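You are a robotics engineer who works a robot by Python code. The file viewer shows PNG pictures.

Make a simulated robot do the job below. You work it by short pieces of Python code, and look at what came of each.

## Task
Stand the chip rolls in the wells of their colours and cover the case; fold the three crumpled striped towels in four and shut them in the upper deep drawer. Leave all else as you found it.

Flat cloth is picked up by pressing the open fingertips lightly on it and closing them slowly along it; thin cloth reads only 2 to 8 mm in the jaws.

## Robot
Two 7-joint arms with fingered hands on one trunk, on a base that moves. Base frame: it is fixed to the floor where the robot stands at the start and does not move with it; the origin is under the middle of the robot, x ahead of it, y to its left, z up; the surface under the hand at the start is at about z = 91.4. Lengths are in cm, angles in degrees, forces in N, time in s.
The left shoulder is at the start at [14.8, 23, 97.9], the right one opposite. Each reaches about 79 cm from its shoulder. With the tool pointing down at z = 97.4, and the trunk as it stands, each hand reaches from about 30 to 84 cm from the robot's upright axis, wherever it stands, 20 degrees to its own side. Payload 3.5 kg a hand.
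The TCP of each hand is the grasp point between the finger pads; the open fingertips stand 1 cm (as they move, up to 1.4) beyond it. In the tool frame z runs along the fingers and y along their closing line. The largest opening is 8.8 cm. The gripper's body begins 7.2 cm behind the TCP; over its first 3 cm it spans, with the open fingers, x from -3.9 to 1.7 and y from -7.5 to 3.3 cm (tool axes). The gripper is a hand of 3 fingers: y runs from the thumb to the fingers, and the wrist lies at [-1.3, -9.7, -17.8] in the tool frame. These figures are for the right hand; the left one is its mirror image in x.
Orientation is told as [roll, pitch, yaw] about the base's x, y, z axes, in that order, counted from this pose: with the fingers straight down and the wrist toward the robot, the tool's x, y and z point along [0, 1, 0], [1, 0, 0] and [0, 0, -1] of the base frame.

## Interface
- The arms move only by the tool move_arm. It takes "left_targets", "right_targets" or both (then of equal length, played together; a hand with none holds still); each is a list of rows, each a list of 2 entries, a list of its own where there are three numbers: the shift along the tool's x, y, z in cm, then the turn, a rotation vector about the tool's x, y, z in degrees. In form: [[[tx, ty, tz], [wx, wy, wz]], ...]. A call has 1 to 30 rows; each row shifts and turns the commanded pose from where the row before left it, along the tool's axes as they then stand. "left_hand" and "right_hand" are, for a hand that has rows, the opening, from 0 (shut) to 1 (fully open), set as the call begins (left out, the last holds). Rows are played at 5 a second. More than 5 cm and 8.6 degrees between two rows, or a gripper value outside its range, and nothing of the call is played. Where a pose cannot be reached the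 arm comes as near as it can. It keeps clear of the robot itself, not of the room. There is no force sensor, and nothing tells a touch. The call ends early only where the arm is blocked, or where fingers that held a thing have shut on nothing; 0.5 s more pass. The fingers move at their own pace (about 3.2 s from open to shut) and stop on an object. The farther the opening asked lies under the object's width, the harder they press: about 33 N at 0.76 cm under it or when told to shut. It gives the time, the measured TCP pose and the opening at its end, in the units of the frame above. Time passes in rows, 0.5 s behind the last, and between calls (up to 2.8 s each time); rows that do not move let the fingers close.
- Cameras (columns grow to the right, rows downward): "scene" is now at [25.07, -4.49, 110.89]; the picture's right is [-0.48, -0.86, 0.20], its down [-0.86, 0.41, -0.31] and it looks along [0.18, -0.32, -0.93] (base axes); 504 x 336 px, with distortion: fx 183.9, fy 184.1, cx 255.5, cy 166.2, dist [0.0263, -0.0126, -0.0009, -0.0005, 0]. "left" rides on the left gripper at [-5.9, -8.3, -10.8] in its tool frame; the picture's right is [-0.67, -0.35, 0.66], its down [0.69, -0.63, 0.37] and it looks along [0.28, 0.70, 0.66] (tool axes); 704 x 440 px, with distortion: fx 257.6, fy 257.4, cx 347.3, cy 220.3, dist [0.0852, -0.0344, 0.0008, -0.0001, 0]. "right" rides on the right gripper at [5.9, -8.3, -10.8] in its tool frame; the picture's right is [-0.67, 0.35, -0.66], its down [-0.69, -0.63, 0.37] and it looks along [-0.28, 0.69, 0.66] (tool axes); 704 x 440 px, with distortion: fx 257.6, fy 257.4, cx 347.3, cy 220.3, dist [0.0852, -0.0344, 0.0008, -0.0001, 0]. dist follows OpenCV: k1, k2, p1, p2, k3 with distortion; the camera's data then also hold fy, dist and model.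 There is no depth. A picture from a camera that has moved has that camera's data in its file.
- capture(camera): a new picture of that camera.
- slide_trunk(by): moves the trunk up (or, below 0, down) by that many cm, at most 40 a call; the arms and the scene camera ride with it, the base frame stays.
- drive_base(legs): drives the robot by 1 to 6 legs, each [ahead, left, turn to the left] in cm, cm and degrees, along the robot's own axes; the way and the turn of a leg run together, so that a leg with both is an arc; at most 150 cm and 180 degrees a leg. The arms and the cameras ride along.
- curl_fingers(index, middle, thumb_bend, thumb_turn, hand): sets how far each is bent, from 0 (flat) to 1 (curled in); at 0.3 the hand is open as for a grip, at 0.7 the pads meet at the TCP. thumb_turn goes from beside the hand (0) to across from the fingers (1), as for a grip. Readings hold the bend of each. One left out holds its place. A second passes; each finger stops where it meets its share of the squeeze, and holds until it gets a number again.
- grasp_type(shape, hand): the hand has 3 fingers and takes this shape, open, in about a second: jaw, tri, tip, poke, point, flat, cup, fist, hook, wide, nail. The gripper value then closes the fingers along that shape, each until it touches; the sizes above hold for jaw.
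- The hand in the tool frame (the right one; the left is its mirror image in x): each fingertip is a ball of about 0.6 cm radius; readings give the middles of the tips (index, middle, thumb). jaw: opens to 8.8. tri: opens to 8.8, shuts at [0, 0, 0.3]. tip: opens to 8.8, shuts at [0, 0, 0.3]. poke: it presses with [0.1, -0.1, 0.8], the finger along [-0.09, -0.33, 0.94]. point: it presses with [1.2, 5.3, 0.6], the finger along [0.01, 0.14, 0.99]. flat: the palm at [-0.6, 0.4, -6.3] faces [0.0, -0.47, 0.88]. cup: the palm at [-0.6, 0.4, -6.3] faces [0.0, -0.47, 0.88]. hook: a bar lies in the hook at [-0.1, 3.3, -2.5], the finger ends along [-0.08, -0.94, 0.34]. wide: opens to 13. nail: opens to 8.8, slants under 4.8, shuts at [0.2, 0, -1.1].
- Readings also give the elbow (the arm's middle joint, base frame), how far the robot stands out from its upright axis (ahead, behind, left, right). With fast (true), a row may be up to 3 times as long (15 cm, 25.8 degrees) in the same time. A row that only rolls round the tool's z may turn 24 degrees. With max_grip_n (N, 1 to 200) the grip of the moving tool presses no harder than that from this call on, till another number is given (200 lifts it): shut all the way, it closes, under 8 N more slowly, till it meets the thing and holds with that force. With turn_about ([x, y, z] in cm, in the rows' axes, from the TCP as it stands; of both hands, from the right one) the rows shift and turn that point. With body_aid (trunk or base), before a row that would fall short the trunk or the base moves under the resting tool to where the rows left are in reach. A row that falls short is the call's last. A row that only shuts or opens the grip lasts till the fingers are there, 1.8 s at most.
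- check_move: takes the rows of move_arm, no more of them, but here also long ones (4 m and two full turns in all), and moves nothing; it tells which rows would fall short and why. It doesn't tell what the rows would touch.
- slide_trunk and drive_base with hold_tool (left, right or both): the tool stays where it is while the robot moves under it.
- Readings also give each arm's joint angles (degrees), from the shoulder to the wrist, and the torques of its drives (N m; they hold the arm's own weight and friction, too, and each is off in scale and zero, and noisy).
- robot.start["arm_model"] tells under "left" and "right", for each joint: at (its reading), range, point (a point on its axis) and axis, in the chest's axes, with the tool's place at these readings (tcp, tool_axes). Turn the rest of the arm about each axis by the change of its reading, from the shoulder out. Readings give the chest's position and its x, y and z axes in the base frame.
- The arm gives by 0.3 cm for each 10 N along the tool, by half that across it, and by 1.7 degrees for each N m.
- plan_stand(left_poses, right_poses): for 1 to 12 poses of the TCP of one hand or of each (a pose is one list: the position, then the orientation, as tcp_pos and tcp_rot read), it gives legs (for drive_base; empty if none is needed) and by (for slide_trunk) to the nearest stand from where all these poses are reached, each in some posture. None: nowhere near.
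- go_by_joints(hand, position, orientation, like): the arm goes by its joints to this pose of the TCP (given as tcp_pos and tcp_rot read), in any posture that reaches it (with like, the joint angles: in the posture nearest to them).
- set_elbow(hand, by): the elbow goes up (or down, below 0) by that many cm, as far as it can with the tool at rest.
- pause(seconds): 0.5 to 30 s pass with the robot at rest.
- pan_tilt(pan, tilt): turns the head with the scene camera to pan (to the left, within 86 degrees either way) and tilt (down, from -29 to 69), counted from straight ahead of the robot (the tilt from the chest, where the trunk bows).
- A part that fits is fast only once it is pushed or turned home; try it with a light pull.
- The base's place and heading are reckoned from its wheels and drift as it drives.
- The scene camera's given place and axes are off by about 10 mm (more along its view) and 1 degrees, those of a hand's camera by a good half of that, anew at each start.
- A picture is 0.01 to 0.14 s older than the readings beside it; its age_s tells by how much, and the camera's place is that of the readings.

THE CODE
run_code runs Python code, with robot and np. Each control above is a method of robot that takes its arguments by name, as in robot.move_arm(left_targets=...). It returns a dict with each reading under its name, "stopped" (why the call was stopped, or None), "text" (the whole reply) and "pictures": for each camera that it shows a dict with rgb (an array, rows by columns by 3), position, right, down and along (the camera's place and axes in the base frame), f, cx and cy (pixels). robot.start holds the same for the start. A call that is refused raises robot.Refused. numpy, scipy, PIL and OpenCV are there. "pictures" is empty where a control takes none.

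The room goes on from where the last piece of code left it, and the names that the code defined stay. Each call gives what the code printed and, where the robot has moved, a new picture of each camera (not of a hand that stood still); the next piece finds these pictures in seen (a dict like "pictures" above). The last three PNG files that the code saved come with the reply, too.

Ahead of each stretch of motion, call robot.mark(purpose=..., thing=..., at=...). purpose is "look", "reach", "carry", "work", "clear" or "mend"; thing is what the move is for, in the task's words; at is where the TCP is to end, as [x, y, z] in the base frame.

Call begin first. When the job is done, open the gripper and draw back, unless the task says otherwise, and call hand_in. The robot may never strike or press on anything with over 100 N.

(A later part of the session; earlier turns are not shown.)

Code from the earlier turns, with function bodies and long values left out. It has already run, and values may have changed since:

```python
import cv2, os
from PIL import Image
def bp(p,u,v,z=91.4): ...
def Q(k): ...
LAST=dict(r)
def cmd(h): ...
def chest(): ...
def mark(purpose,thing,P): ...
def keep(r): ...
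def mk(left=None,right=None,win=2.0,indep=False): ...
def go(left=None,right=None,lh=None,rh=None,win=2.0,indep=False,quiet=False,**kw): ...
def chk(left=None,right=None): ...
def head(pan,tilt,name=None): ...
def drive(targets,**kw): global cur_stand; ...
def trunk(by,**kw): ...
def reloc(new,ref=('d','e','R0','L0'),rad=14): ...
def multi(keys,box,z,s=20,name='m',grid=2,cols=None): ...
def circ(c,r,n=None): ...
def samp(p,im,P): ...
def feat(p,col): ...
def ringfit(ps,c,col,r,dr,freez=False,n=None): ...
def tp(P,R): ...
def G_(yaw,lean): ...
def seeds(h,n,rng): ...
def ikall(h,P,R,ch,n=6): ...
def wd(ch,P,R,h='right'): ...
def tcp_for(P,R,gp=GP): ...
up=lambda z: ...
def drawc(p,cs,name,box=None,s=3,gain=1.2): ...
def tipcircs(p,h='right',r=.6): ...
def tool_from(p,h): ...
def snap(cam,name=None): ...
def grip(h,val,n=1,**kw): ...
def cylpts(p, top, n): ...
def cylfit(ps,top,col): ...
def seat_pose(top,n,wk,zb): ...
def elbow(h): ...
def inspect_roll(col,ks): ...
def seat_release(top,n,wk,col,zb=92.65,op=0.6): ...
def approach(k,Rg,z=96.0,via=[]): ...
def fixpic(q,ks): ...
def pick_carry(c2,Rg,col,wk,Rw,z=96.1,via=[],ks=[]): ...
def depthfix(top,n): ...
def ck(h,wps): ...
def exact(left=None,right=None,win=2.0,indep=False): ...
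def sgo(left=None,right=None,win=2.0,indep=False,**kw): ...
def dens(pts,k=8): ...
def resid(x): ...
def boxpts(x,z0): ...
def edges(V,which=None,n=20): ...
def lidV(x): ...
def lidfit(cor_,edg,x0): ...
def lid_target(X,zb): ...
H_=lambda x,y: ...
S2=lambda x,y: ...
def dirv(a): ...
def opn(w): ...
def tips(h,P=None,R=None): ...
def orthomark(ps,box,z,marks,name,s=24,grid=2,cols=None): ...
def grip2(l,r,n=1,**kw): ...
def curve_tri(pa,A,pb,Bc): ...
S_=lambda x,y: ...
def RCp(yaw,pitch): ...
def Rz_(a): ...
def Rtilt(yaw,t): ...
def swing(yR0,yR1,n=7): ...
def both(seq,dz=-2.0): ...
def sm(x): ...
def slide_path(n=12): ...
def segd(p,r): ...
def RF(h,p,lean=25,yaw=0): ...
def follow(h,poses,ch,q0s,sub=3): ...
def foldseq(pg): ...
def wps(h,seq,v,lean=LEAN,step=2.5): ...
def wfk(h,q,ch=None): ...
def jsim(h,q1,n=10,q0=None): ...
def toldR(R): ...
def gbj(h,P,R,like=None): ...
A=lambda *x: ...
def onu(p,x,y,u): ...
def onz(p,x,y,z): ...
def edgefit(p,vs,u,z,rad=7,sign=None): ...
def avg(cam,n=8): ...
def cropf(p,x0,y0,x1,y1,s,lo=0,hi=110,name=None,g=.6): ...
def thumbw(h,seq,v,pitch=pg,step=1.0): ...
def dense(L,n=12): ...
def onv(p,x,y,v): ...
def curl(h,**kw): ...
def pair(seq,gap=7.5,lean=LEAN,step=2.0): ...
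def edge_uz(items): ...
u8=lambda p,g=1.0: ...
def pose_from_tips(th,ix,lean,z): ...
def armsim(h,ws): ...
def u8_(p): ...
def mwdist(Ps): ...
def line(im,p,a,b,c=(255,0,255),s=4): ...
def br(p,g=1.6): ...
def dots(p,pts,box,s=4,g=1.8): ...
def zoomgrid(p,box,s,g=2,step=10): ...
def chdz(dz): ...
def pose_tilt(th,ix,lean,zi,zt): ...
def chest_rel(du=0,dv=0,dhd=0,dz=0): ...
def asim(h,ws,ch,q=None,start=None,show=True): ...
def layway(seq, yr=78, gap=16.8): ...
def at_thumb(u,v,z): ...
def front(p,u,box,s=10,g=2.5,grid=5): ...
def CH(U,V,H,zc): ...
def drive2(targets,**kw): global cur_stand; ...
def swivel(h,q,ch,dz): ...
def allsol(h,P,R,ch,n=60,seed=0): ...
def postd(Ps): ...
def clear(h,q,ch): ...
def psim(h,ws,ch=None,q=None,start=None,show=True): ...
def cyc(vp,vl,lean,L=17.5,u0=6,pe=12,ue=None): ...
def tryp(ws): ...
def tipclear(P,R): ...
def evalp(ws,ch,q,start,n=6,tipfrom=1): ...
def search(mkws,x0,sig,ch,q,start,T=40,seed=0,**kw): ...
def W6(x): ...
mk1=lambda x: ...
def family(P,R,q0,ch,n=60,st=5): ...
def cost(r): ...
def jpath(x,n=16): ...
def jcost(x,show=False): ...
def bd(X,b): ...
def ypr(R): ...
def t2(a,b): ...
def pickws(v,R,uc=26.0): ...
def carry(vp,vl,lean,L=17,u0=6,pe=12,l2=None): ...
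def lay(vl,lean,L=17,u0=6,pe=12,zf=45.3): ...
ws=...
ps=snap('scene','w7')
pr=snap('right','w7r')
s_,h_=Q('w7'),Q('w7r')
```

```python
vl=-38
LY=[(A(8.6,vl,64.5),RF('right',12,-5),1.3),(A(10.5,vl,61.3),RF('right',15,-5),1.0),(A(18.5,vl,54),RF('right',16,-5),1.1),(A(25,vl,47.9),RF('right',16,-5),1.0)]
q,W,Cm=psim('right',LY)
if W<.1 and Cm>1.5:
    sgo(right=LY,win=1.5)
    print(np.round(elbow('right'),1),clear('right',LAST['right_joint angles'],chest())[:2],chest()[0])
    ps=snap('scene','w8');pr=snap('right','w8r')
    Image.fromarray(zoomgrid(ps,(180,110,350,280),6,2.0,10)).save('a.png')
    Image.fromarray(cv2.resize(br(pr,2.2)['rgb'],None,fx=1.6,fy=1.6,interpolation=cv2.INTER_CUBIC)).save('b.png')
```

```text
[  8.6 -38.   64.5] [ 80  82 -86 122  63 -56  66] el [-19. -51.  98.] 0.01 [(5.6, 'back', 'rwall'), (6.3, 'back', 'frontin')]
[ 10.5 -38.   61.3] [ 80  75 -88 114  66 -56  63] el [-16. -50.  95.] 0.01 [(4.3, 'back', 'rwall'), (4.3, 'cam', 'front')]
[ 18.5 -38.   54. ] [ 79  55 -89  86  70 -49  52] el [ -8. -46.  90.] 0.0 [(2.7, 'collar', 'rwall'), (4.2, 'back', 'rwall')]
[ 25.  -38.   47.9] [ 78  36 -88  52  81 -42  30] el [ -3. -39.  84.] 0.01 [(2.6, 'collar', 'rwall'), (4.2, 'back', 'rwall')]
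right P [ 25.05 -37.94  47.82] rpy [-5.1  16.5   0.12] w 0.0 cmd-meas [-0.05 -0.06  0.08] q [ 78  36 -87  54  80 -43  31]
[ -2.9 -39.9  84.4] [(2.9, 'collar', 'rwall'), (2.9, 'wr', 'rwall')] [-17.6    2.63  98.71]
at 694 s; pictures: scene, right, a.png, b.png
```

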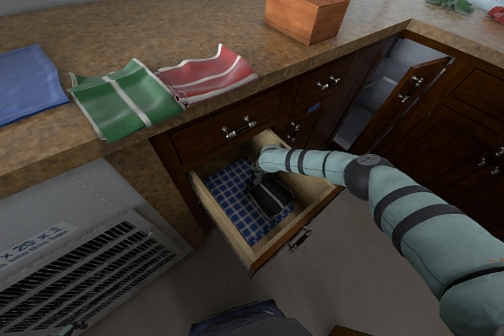

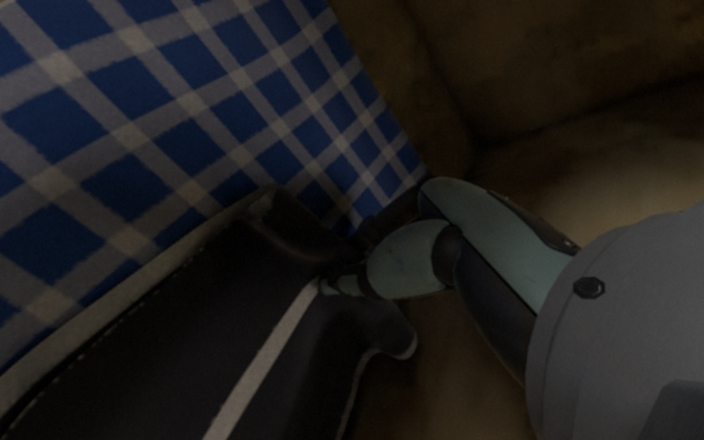

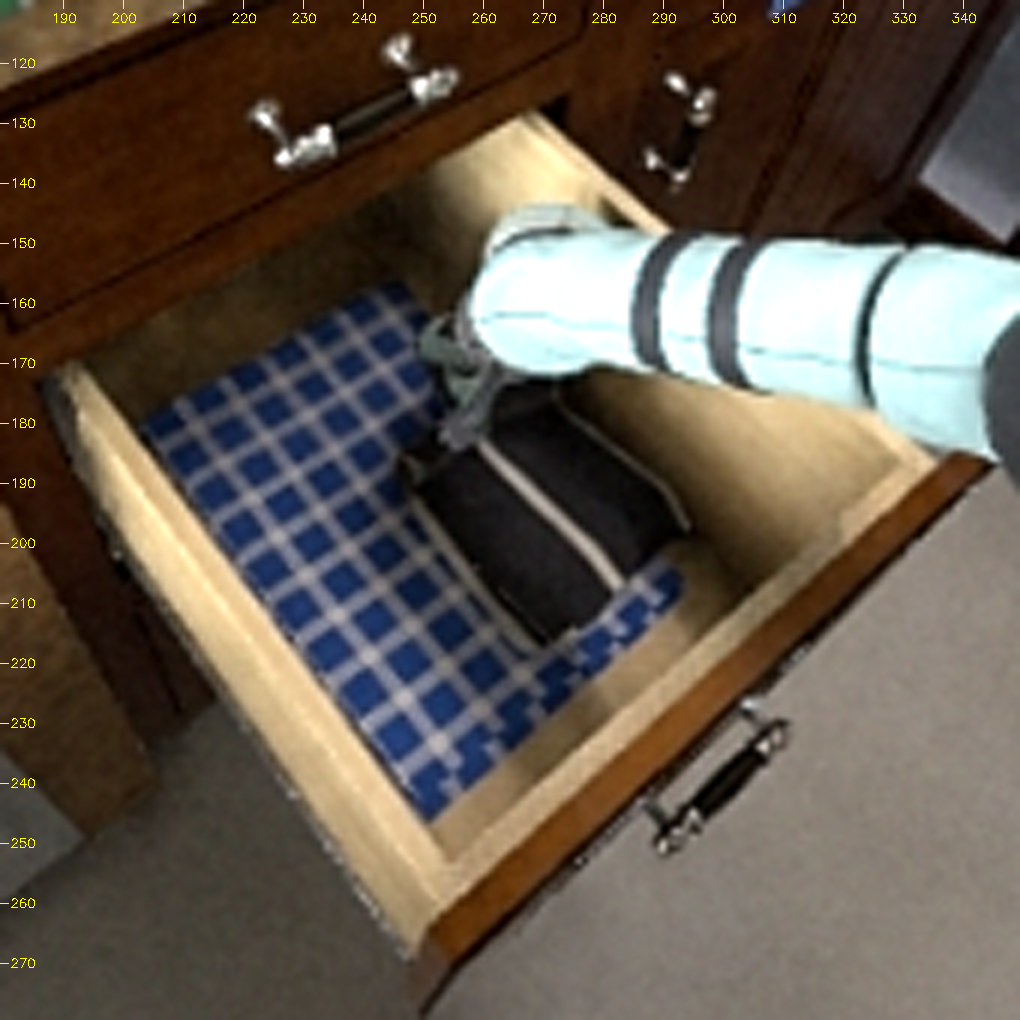

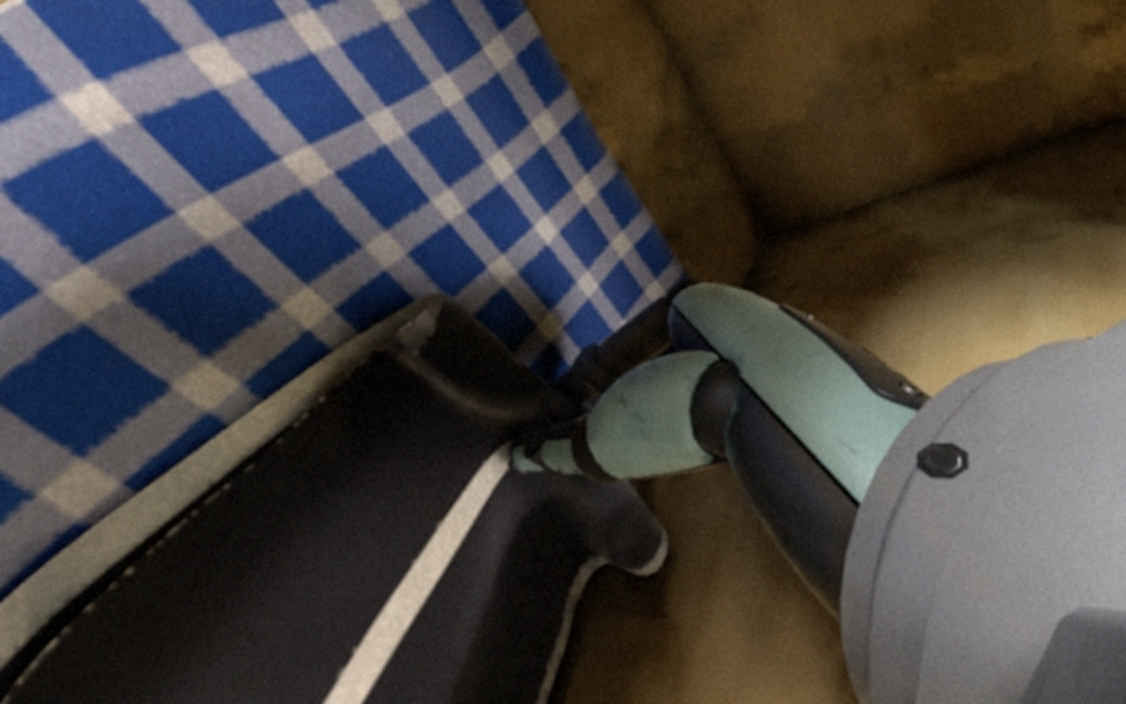

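```python
Re=RF('right',16,-5)
REL=[(A(27,-38,48.8),Re,.3)]
OUT=[(A(26,-38,53.5),RF('right',12,-5),1.3),(A(20,-35,66),RF('right',-2,0),3)]
def gcyc(lean,vp=-10,vl=-23.2):
    Rg=RF('right',-74,lean)
    return [(A(19,-20,80),RF('right',-45,lean*.7),3.5),(A(20,vp-1.5,90.5),Rg,3)]+pickws(vp,Rg)[-1:]+[(A(26,vp-1,99),RF('right',-58,lean),1.),(A(22,vp-2,104.5),RF('right',-42,lean),.9),(A(18.5,vp-4,107.5),RF('right',-33,lean),.9),
      (A(14,-20,101),RF('right',-22,lean),1.3),(A(12,vl,84),RF('right',-6,lean),1.8),(A(10.5,vl,70),RF('right',4,lean),1.8),(A(8.6,vl,65),RF('right',12,lean),1.3),(A(10.5,vl,62),RF('right',15,lean),1.0),(A(18.5,vl,54.5),RF('right',16,lean),1.1),(A(25.5,vl,47.9),RF('right',16,lean),1.0)]
q1,_,_=psim('right',REL+OUT)
for l in(20,30):print(l);psim('right',gcyc(l),q=q1,start=OUT[-1][:2])
```

```text
[ 27.  -38.   48.8] [ 79  32 -85  46  85 -44  24] el [ -2. -38.  84.] 0.01 [(2.6, 'collar', 'rwall'), (2.8, 'wr', 'rwall')]
[ 26.  -38.   53.5] [ 81  44 -86  66  75 -45  40] el [ -4. -43.  88.] 0.03 [(2.6, 'collar', 'rwall'), (2.9, 'wr', 'rwall')]
[ 20. -35.  66.] [ 79  69 -78 110  55 -48  69] el [-13. -50.  94.] 0.0 [(3.1, 'collar', 'rwall'), (3.6, 'back', 'cab')]
20
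[ 19. -20.  80.] [ 53  61 -54 137  -3 -54 102] el [-18. -48.  85.] 0.0 [(6.0, 'back', 'hndl'), (8.9, 'back', 'cab')]
[ 20.  -11.5  90.5] [ 52  42 -53 136 -36 -49 104] el [-13. -42.  78.] 0.0 [(10.6, 'fore', 'front'), (10.9, 'up', 'front')]
[ 28.1 -10.2  93.6] [ 65  35 -51 121 -29 -46 104] el [ -6. -40.  81.] 0.02 [(5.1, 'back', 'slab'), (8.5, 'up', 'front')]
[ 26. -11.  99.] [ 80  44 -47 131  18 -67  97] el [ -4. -43.  89.] 0.0 [(5.8, 'back', 'slab'), (9.1, 'collar', 'slab')]
[ 22.  -12.  104.5] [ 97  52 -40 134  61 -83 102] el [ -3. -45.  99.] 0.0 [(12.0, 'back', 'slab'), (12.9, 'up', 'post')]
[ 18.5 -14.  107.5] [104  61 -36 133  84 -86 102] el [ -6. -46. 104.] 0.02 [(13.1, 'up', 'post'), (18.8, 'back', 'slab')]
[ 14. -20. 101.] [ 89  76 -29 139  96 -77  92] el [-15. -50. 102.] 0.03 [(12.9, 'up', 'post'), (20.0, 'back', 'slab')]
[ 12.  -23.2  84. ] [  50   52  -12  140   93 -101   81] el [-16. -46.  82.] 0.03 [(12.0, 'up', 'post'), (13.6, 'back', 'slab')]
[ 10.5 -23.2  70. ] [ 34  43 -20 132  77 -95  66] el [-22. -42.  75.] 0.0 [(10.2, 'back', 'frontin'), (10.2, 'collar', 'front')]
[  8.6 -23.2  65. ] [ 31  42 -23 127  77 -96  64] el [-23. -41.  75.] 0.01 [(5.9, 'collar', 'front'), (6.1, 'back', 'frontin')]
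[ 10.5 -23.2  62. ] [ 34  39 -26 118  76 -95  61] el [-21. -40.  74.] 0.01 [(4.8, 'collar', 'front'), (4.9, 'collar', 'frontin')]
[ 18.5 -23.2  54.5] [ 43  27 -30  90  68 -83  45] el [-15. -36.  73.] 0.0 [(0.5, 'fore', 'front'), (1.5, 'fore', 'frontin')]
[ 25.5 -23.2  47.9] [ 55  16 -30  56  65 -66  25] el [ -7. -31.  74.] 0.0 [(-0.9, 'fore', 'front'), (-0.1, 'fore', 'frontin')]
30
[ 19. -20.  80.] [ 48  62 -48 135  -4 -40  99] el [-20. -48.  84.] 0.0 [(6.0, 'back', 'hndl'), (8.9, 'back', 'cab')]
[ 20.  -11.5  90.5] [ 44  39 -41 132 -37 -25  98] el [-16. -40.  75.] 0.0 [(9.6, 'fore', 'front'), (11.3, 'back', 'slab')]
[ 28.2 -10.2  93.6] [ 60  33 -43 117 -31 -25  98] el [ -8. -39.  78.] 0.02 [(4.5, 'back', 'slab'), (7.4, 'up', 'front')]
[ 26. -11.  99.] [ 79  49 -48 129  14 -49 100] el [ -5. -45.  90.] 0.0 [(5.1, 'back', 'slab'), (8.0, 'collar', 'slab')]
[ 22.  -12.  104.5] [ 98  62 -47 133  54 -60 103] el [ -7. -47. 101.] 0.0 [(11.4, 'back', 'slab'), (12.9, 'up', 'post')]
[ 18.5 -14.  107.5] [108  72 -46 132  78 -60  99] el [-11. -48. 106.] 0.03 [(13.1, 'up', 'post'), (18.2, 'back', 'slab')]
[ 14. -20. 101.] [ 96  89 -45 138  93 -48  83] el [-20. -50. 106.] 0.0 [(12.3, 'up', 'post'), (18.6, 'fore', 'post')]
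[ 12.  -23.2  84. ] [ 77  89 -56 138  82 -41  75] el [-21. -51. 101.] 0.0 [(11.8, 'up', 'post'), (13.5, 'back', 'slab')]
[ 10.5 -23.2  70. ] [ 64  77 -65 130  68 -40  73] el [-20. -51.  93.] 0.0 [(9.1, 'collar', 'front'), (9.7, 'back', 'front')]
[  8.6 -23.2  65. ] [ 63  74 -70 125  72 -42  70] el [-19. -50.  91.] 0.01 [(4.8, 'collar', 'front'), (5.4, 'collar', 'frontin')]
[ 10.5 -23.2  62. ] [ 65  68 -72 117  76 -42  66] el [-16. -49.  89.] 0.01 [(3.9, 'collar', 'front'), (4.0, 'collar', 'frontin')]
[ 18.5 -23.2  54.5] [ 68  50 -75  88  87 -39  47] el [-10. -45.  84.] 0.0 [(3.8, 'collar', 'frontin'), (4.1, 'collar', 'front')]
[ 25.5 -23.2  47.9] [ 68  28 -69  51 105 -42  17] el [ -4. -36.  80.] 0.01 [(2.8, 'fore', 'front'), (3.0, 'fore', 'frontin')]
at 694 s; pictures: none, as the robot has not moved
```

```python
LG=28;Rg=RF('right',-74,LG);G=gcyc(LG)
mark('clear','dark striped towel',OUT[-1][0])
go(right=REL,rh=opn(4.4),win=1.0)
go(right=OUT[:1],win=1.0)
ps=snap('scene','w9');pr=snap('right','w9r')
Image.fromarray(zoomgrid(ps,(180,110,350,280),6,2.0,10)).save('a.png')
Image.fromarray(cv2.resize(br(pr,2.4)['rgb'],None,fx=1.6,fy=1.6,interpolation=cv2.INTER_CUBIC)).save('b.png')
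```

```text
right P [ 27.11 -38.02  48.72] rpy [-5.1  16.4   0.12] w 4.35 cmd-meas [-0.11  0.02  0.08] q [ 79  33 -85  47  84 -44  26]
right P [ 26.03 -38.01  53.46] rpy [-5.   12.1   0.12] w 4.35 cmd-meas [-0.03  0.01  0.04] q [ 82  45 -88  68  75 -44  42]
at 697 s; pictures: scene, right, a.png, b.png
```

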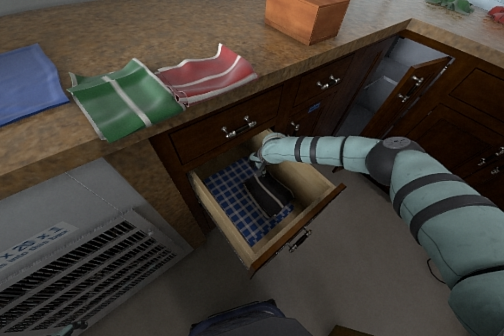

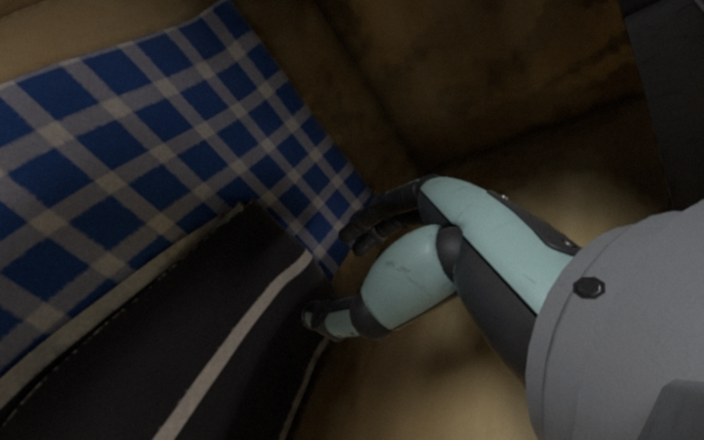

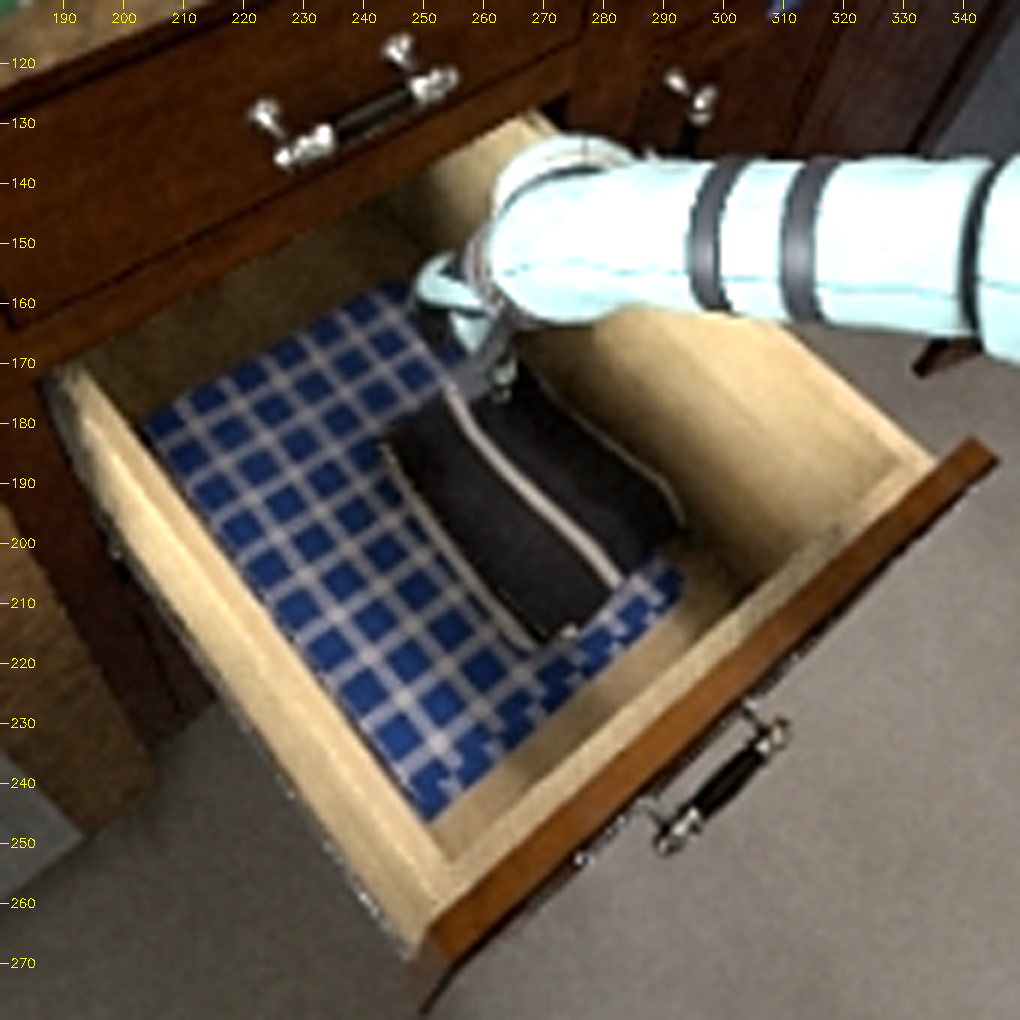

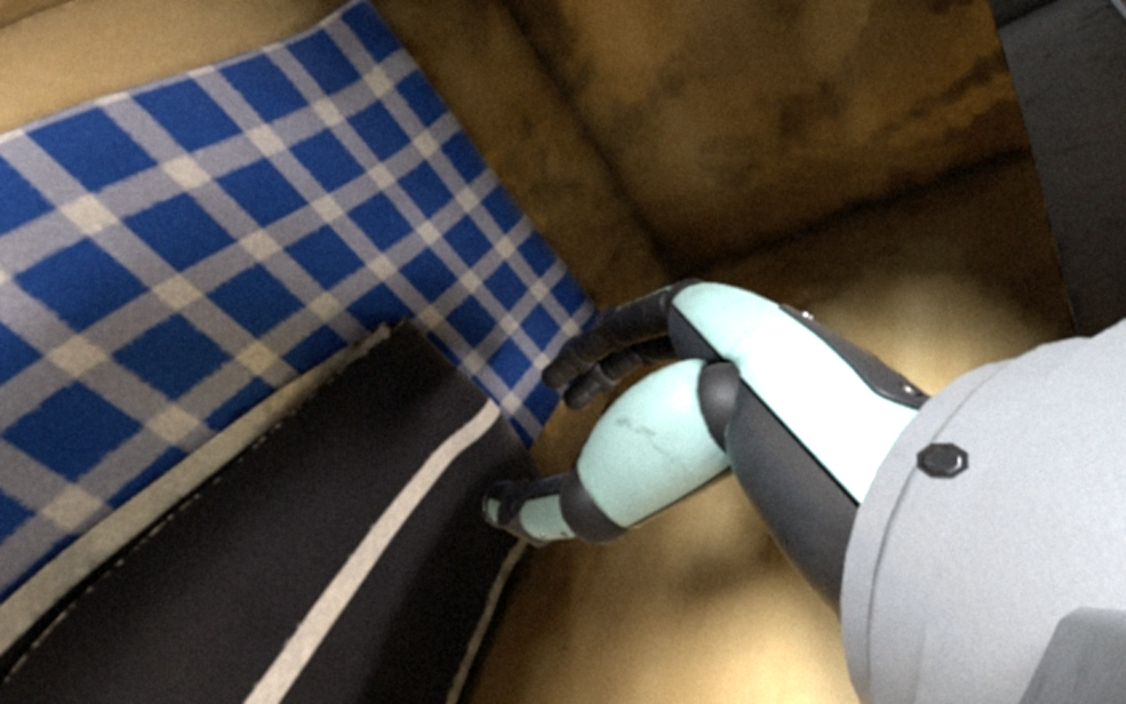

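```python
ws=OUT[1:]+[G[0],(A(20,-12.5,90.3),Rg,3)]
mark('reach','green striped towel',ws[-1][0])
q,W,Cm=psim('right',ws)
if W<.1 and Cm>2:
    sgo(right=ws,rh=opn(3.6),win=3)
    print(np.round(elbow('right'),1),clear('right',LAST['right_joint angles'],chest())[:2],chest()[0])
    ps=snap('scene','x0');pr=snap('right','x0r')
    Image.fromarray(zoomgrid(ps,(55,40,230,170),6,1.5,10)).save('a.png')
    Image.fromarray(zoomgrid(pr,(60,20,460,380),3,1.8,20)).save('b.png')
    orthomark([br(ps,2.2)],(0,44,-50,-12),46.5,[],'c',s=18,grid=2)
```

```text
[ 20. -35.  66.] [ 80  70 -80 110  54 -48  70] el [-13. -50.  94.] 0.0 [(3.1, 'collar', 'rwall'), (3.6, 'back', 'cab')]
[ 19. -20.  80.] [ 50  62 -50 135  -5 -43 101] el [-19. -48.  84.] 0.0 [(6.0, 'back', 'hndl'), (8.9, 'back', 'cab')]
[ 20.  -12.5  90.3] [ 45  42 -43 133 -40 -28 103] el [-16. -42.  76.] 0.01 [(10.1, 'fore', 'front'), (11.4, 'back', 'slab')]
right P [ 20.14 -12.51  90.24] rpy [ 28.3  -73.6   -0.18] w 3.48 cmd-meas [-0.14  0.01  0.06] q [ 46  42 -43 133 -39 -29 102]
[-16.1 -41.8  76.5] [(10.3, 'fore', 'front'), (11.6, 'back', 'slab')] [-17.66   2.66  98.7 ]
at 701 s; pictures: scene, right, a.png, b.png, c.png
```

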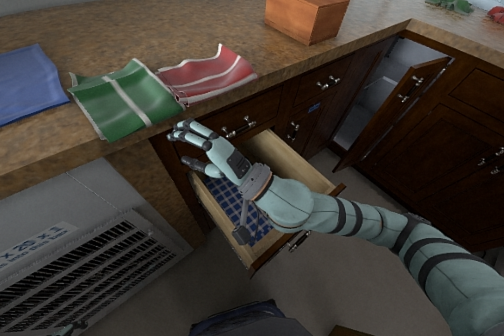

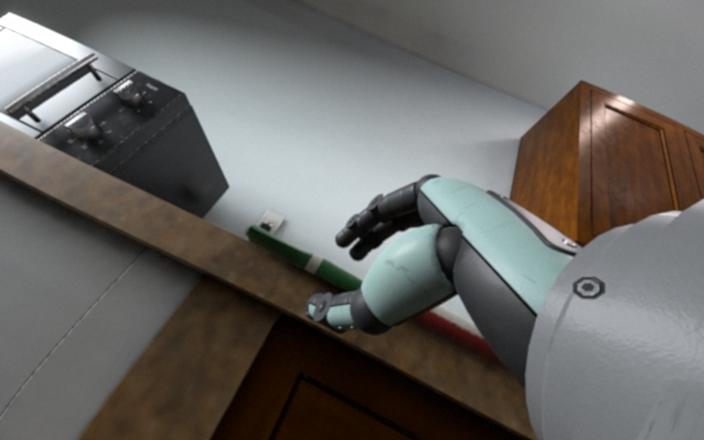

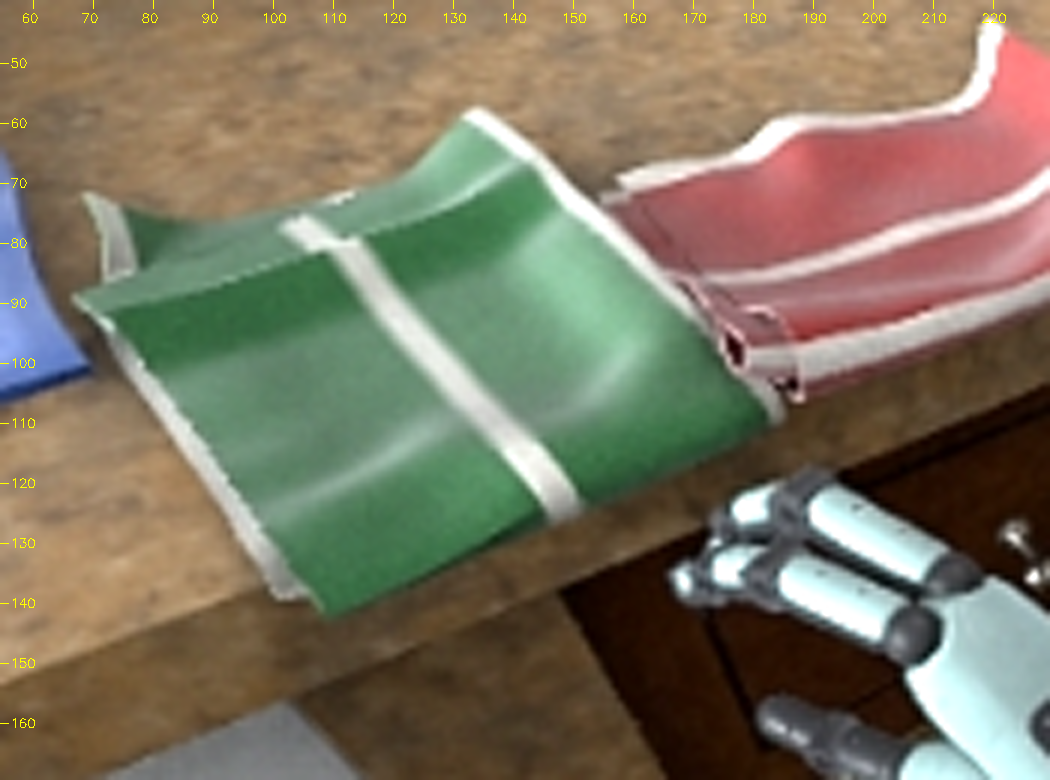

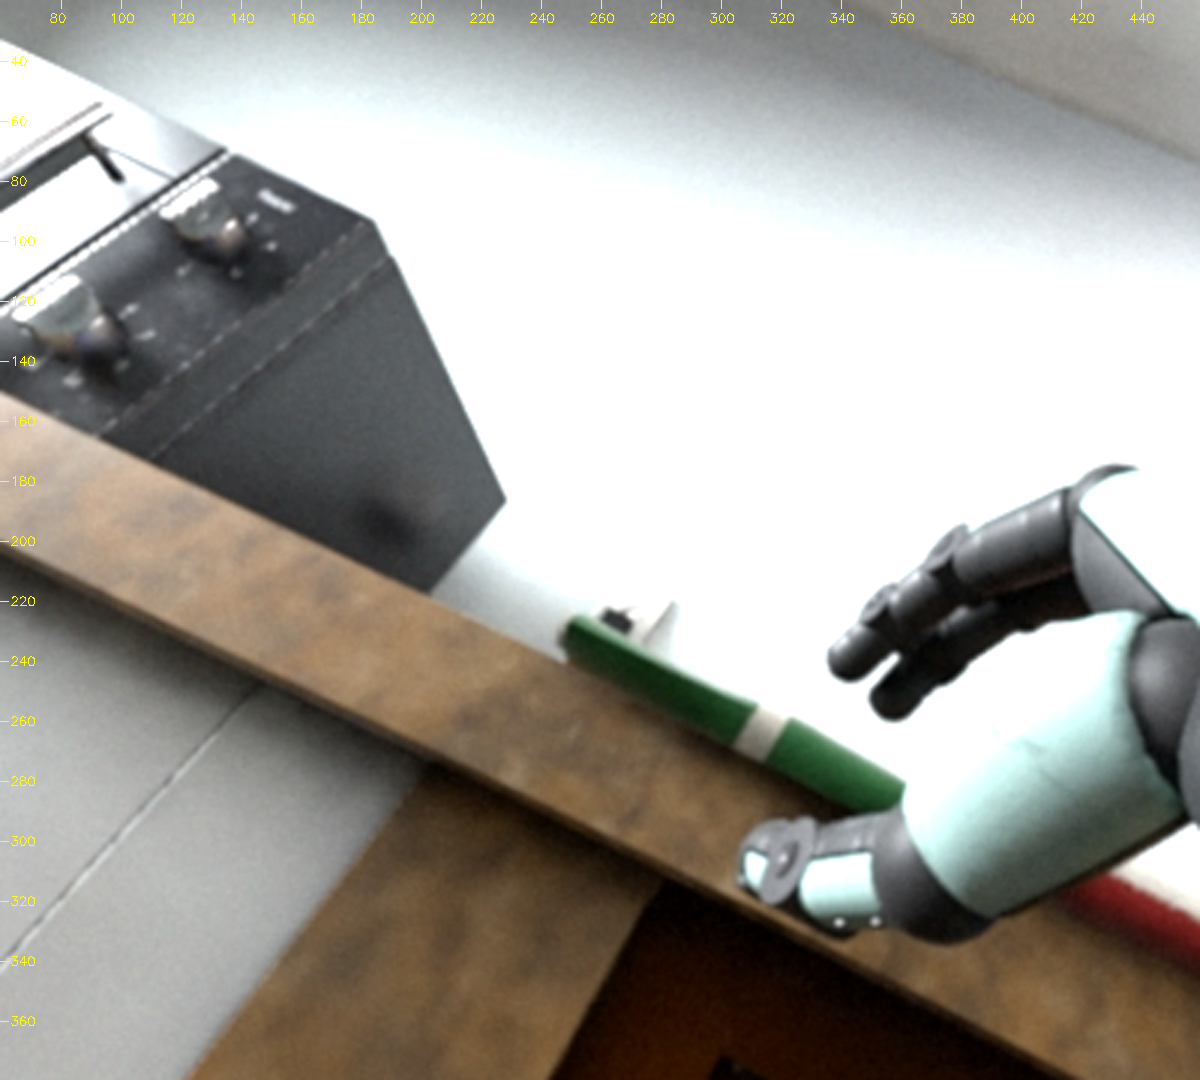

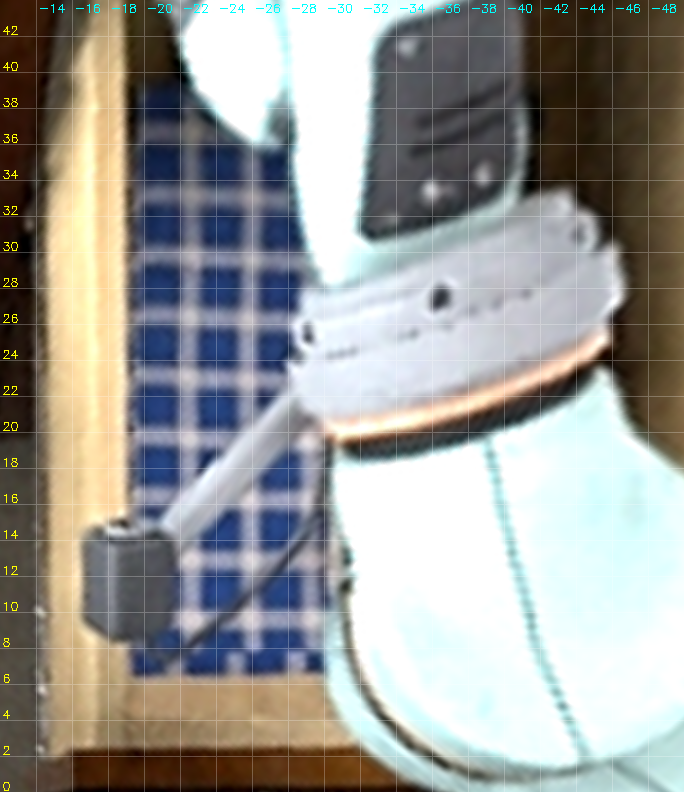

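```python
s_,h_=Q('x0'),Q('x0r')
print('stripe',t2((149,124.5),(315,259)),'left',t2((108,141),(251,228)));print(onu(h_,310,271,27),onu(h_,200,216,28.4))
orthomark([br(Q('w9'),2.2)],(0,44,-50,-12),46.5,[],'c',s=18,grid=2)
PK=pickws(-10.1,Rg)
q,W,Cm=psim('right',PK)
mark('reach','green striped towel',PK[-1][0])
sgo(right=PK,win=1.0)
ps=snap('scene','x1');pr=snap('right','x1r');print(np.round(tips('right'),2))
Image.fromarray(dots(ps,tips('right'),(55,40,230,170),6,1.6)).save('a.png')
Image.fromarray(dots(pr,tips('right'),(170,120,470,380),3,2.0)).save('b.png')
```

```text
stripe (array([ 26.1 , -10.32,  91.88]), 0.06) left (array([25.98, -4.24, 91.85]), 0.01)
[ 27.   -10.28  91.  ] [28.4   1.28 91.53]
[ 24.5 -10.2  92.3] [ 56  37 -46 125 -34 -32 101] el [-11. -40.  78.] 0.01 [(7.4, 'back', 'slab'), (8.6, 'up', 'front')]
[ 27.5 -10.2  92.5] [ 59  34 -45 119 -35 -29 102] el [ -9. -39.  78.] 0.0 [(4.6, 'back', 'slab'), (7.6, 'up', 'front')]
[ 27.6 -10.2  93.6] [ 61  35 -45 119 -32 -30 101] el [ -8. -40.  79.] 0.0 [(4.7, 'back', 'slab'), (7.7, 'up', 'front')]
[ 27.9 -10.2  94.8] [ 63  36 -45 120 -29 -32 101] el [ -7. -40.  80.] 0.0 [(5.1, 'back', 'slab'), (8.0, 'up', 'front')]
[ 28.8 -10.2  95.3] [ 65  35 -45 118 -28 -32 101] el [ -7. -40.  81.] 0.0 [(5.2, 'back', 'slab'), (7.3, 'collar', 'slab')]
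right P [ 28.93 -10.07  95.21] rpy [ 28.3  -73.6   -0.18] w 3.49 cmd-meas [-0.17 -0.1   0.04] q [ 65  35 -45 119 -26 -32 100]
[[ 29.73  -9.57  97.26]
 [ 30.36 -10.74  97.12]
 [ 28.48 -10.13  92.54]]
at 704 s; pictures: scene, right, c.png, a.png, b.png
```

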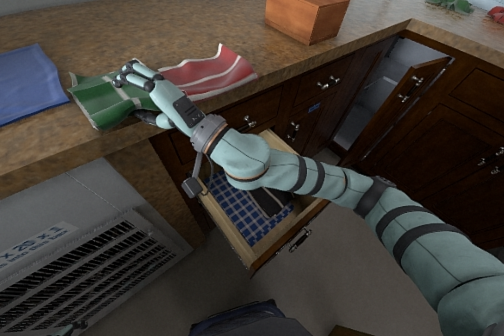

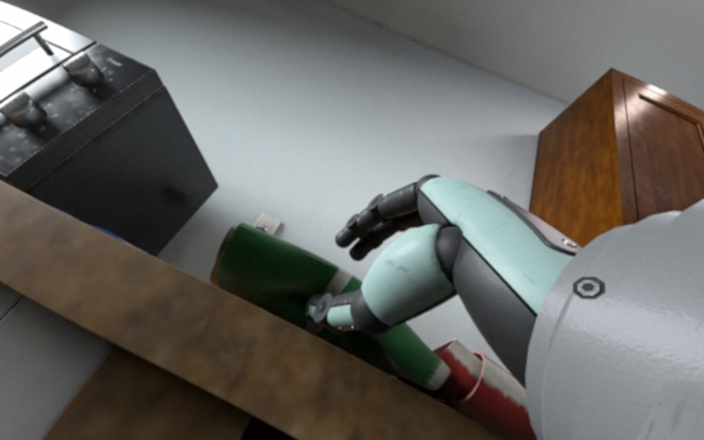

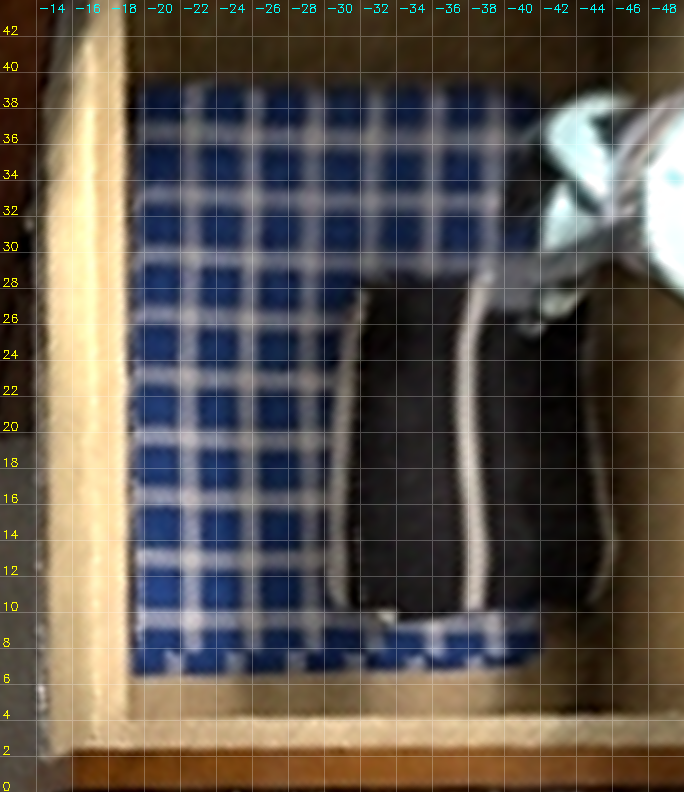

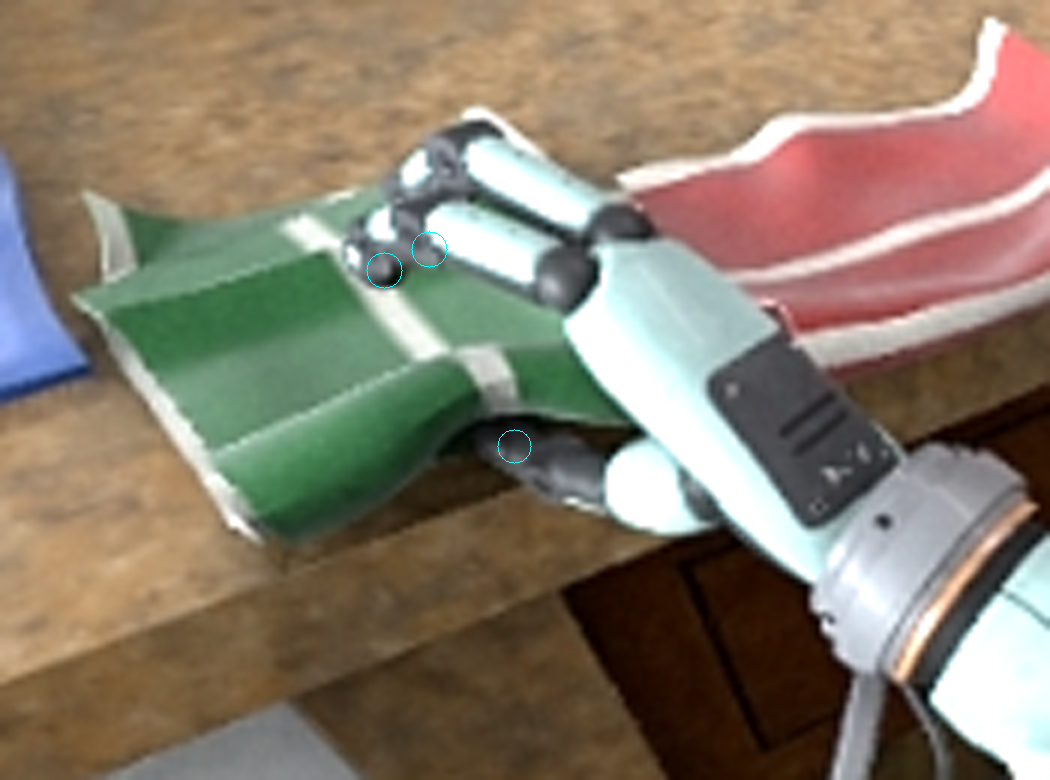

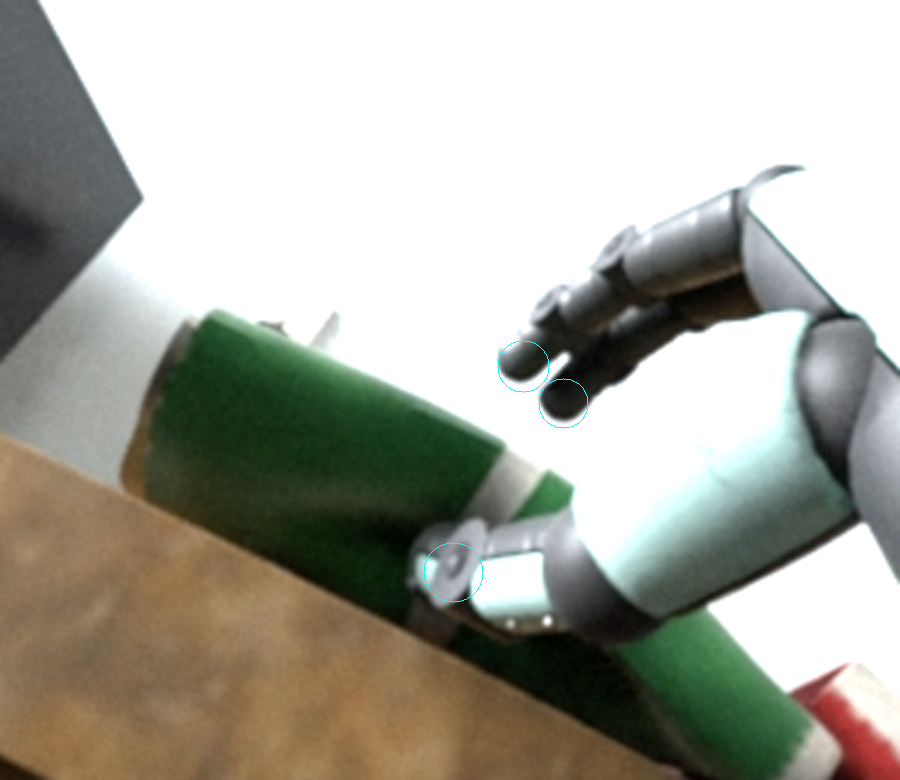

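```python
s_,h_=Q('x1'),Q('x1r')
for a in((139,108),(137,103),(135,98.5)):
    for b in((345,273),(340,281),(334,290)):print(a,b,t2(a,b))
for u in(27,27.5,28,28.5,29):print(u,'scene low',onu(s_,139,108.5,u),'scene top',onu(s_,135,98,u),'hand top',onu(h_,345,273,u))
Image.fromarray(zoomgrid(s_,(105,70,175,135),14,1.6,5)).save('a.png')
Image.fromarray(zoomgrid(h_,(280,240,400,350),9,2.6,10)).save('b.png')
```

```text
(139, 108) (345, 273) (array([ 27.09, -10.37,  94.56]), 0.07)
(139, 108) (340, 281) (array([ 27.61, -10.36,  94.2 ]), 0.03)
(139, 108) (334, 290) (array([ 28.23, -10.34,  93.77]), 0.03)
(137, 103) (345, 273) (array([ 27.99, -10.46,  94.83]), 0.01)
(137, 103) (340, 281) (array([ 28.57, -10.45,  94.45]), 0.04)
(137, 103) (334, 290) (array([ 29.26, -10.43,  94.  ]), 0.11)
(135, 98.5) (345, 273) (array([ 28.83, -10.53,  95.08]), 0.04)
(135, 98.5) (340, 281) (array([ 29.46, -10.52,  94.69]), 0.09)
(135, 98.5) (334, 290) (array([ 30.21, -10.5 ,  94.21]), 0.17)
27 scene low [ 27.   -10.25  94.54] scene top [ 27.   -10.45  96.31] hand top [ 27.   -10.44  94.54]
27.5 scene low [ 27.5  -10.29  94.19] scene top [ 27.5  -10.49  96.  ] hand top [ 27.5  -10.45  94.69]
28 scene low [ 28.   -10.33  93.85] scene top [ 28.   -10.53  95.68] hand top [ 28.   -10.46  94.83]
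28.5 scene low [ 28.5  -10.36  93.5 ] scene top [ 28.5  -10.57  95.37] hand top [ 28.5  -10.48  94.98]
29 scene low [ 29.   -10.4   93.16] scene top [ 29.   -10.61  95.06] hand top [ 29.   -10.49  95.13]
at 704 s; pictures: a.png, b.png
```

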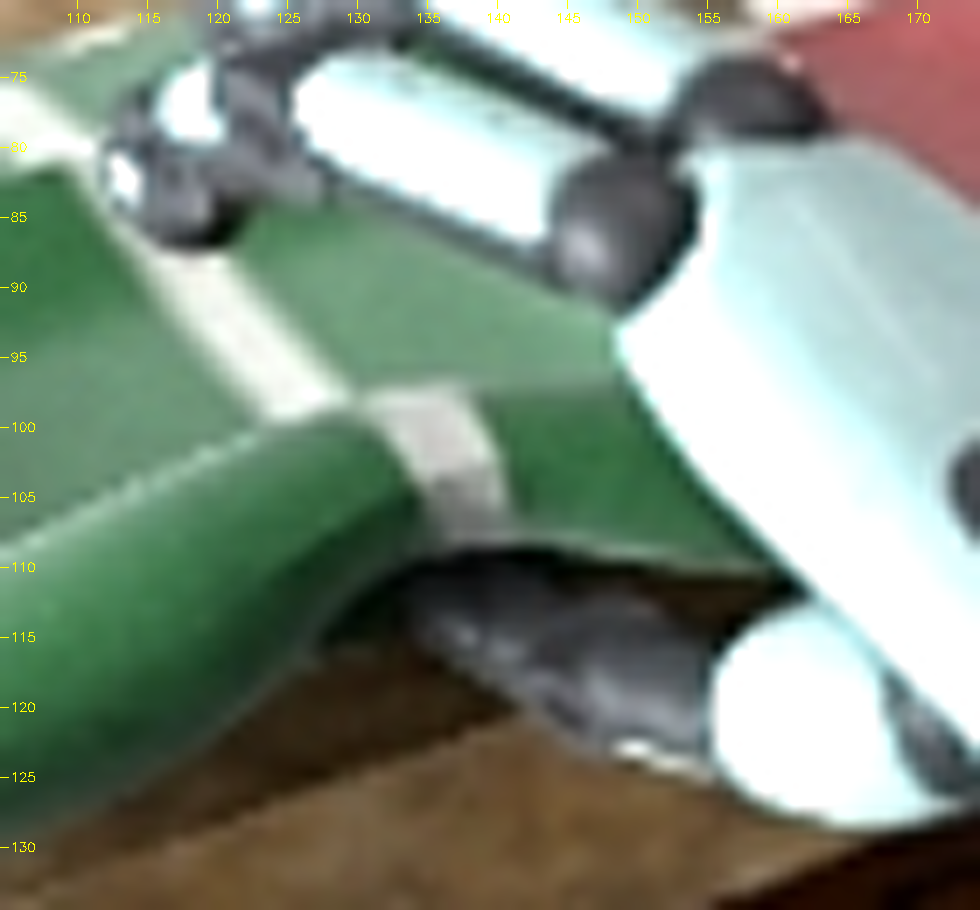

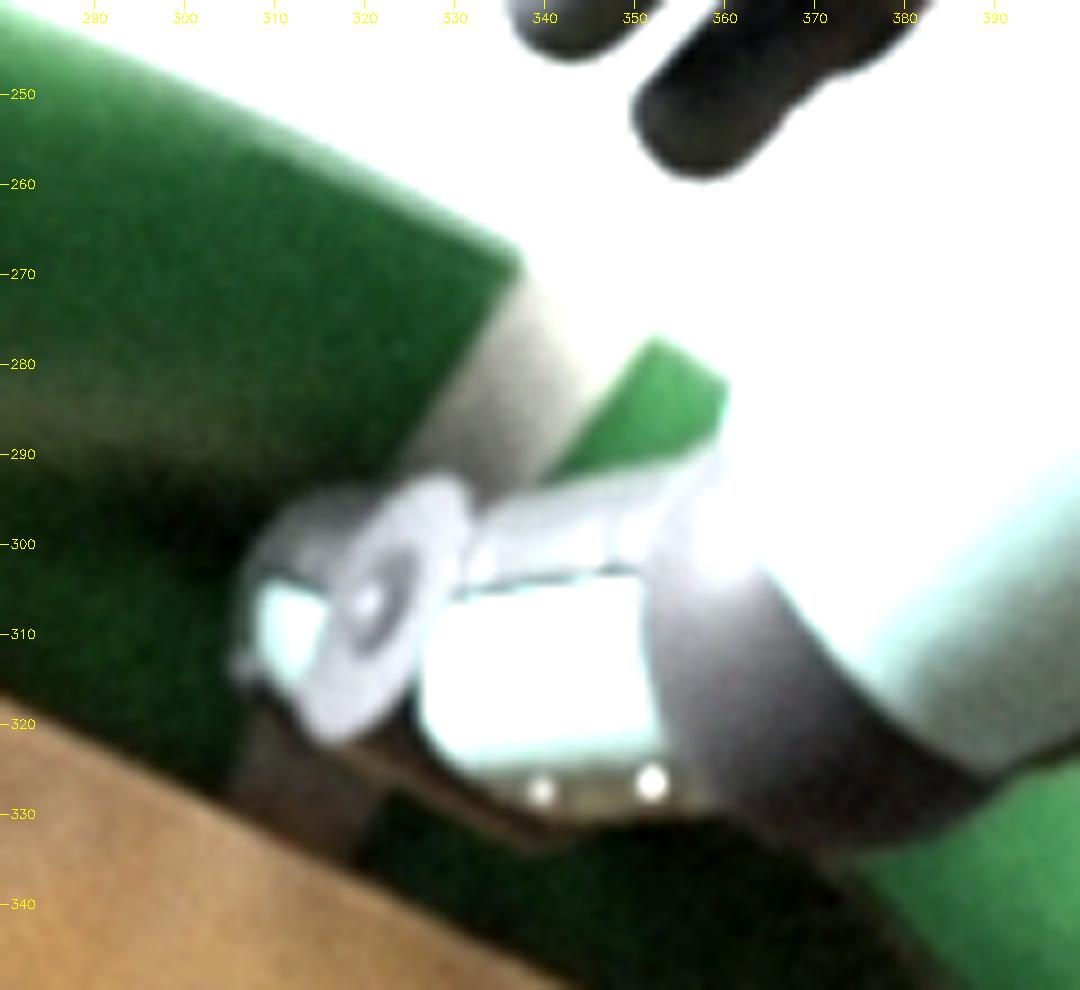

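```python
Pk=cmd('right')[0]
go(right=[(Pk+A(.25,0,-1.1),Rg,.18)],rh=0,max_grip_n=14,win=1.0);grip('right',0)
ps=snap('scene','x2');pr=snap('right','x2r');print(np.round(tips('right'),2))
Image.fromarray(dots(ps,tips('right'),(55,40,230,170),6,1.6)).save('a.png')
Image.fromarray(dots(pr,tips('right'),(170,120,470,380),3,2.0)).save('b.png')
```

```text
right P [ 29.18 -10.14  94.1 ] rpy [ 28.3  -73.6   -0.18] w 0.0 cmd-meas [-0.17 -0.02  0.05] q [ 64  34 -46 117 -30 -31 101]
right w 0.0 [[0.59, 0.16, 0.41], [-0.9, 0.19, 0.45], [-0.06, -1.02, 0.35]] t 708.0
[[ 29.35  -9.56  94.07]
 [ 30.06 -10.86  93.89]
 [ 29.26 -10.16  92.87]]
at 708 s; pictures: scene, right, a.png, b.png
```

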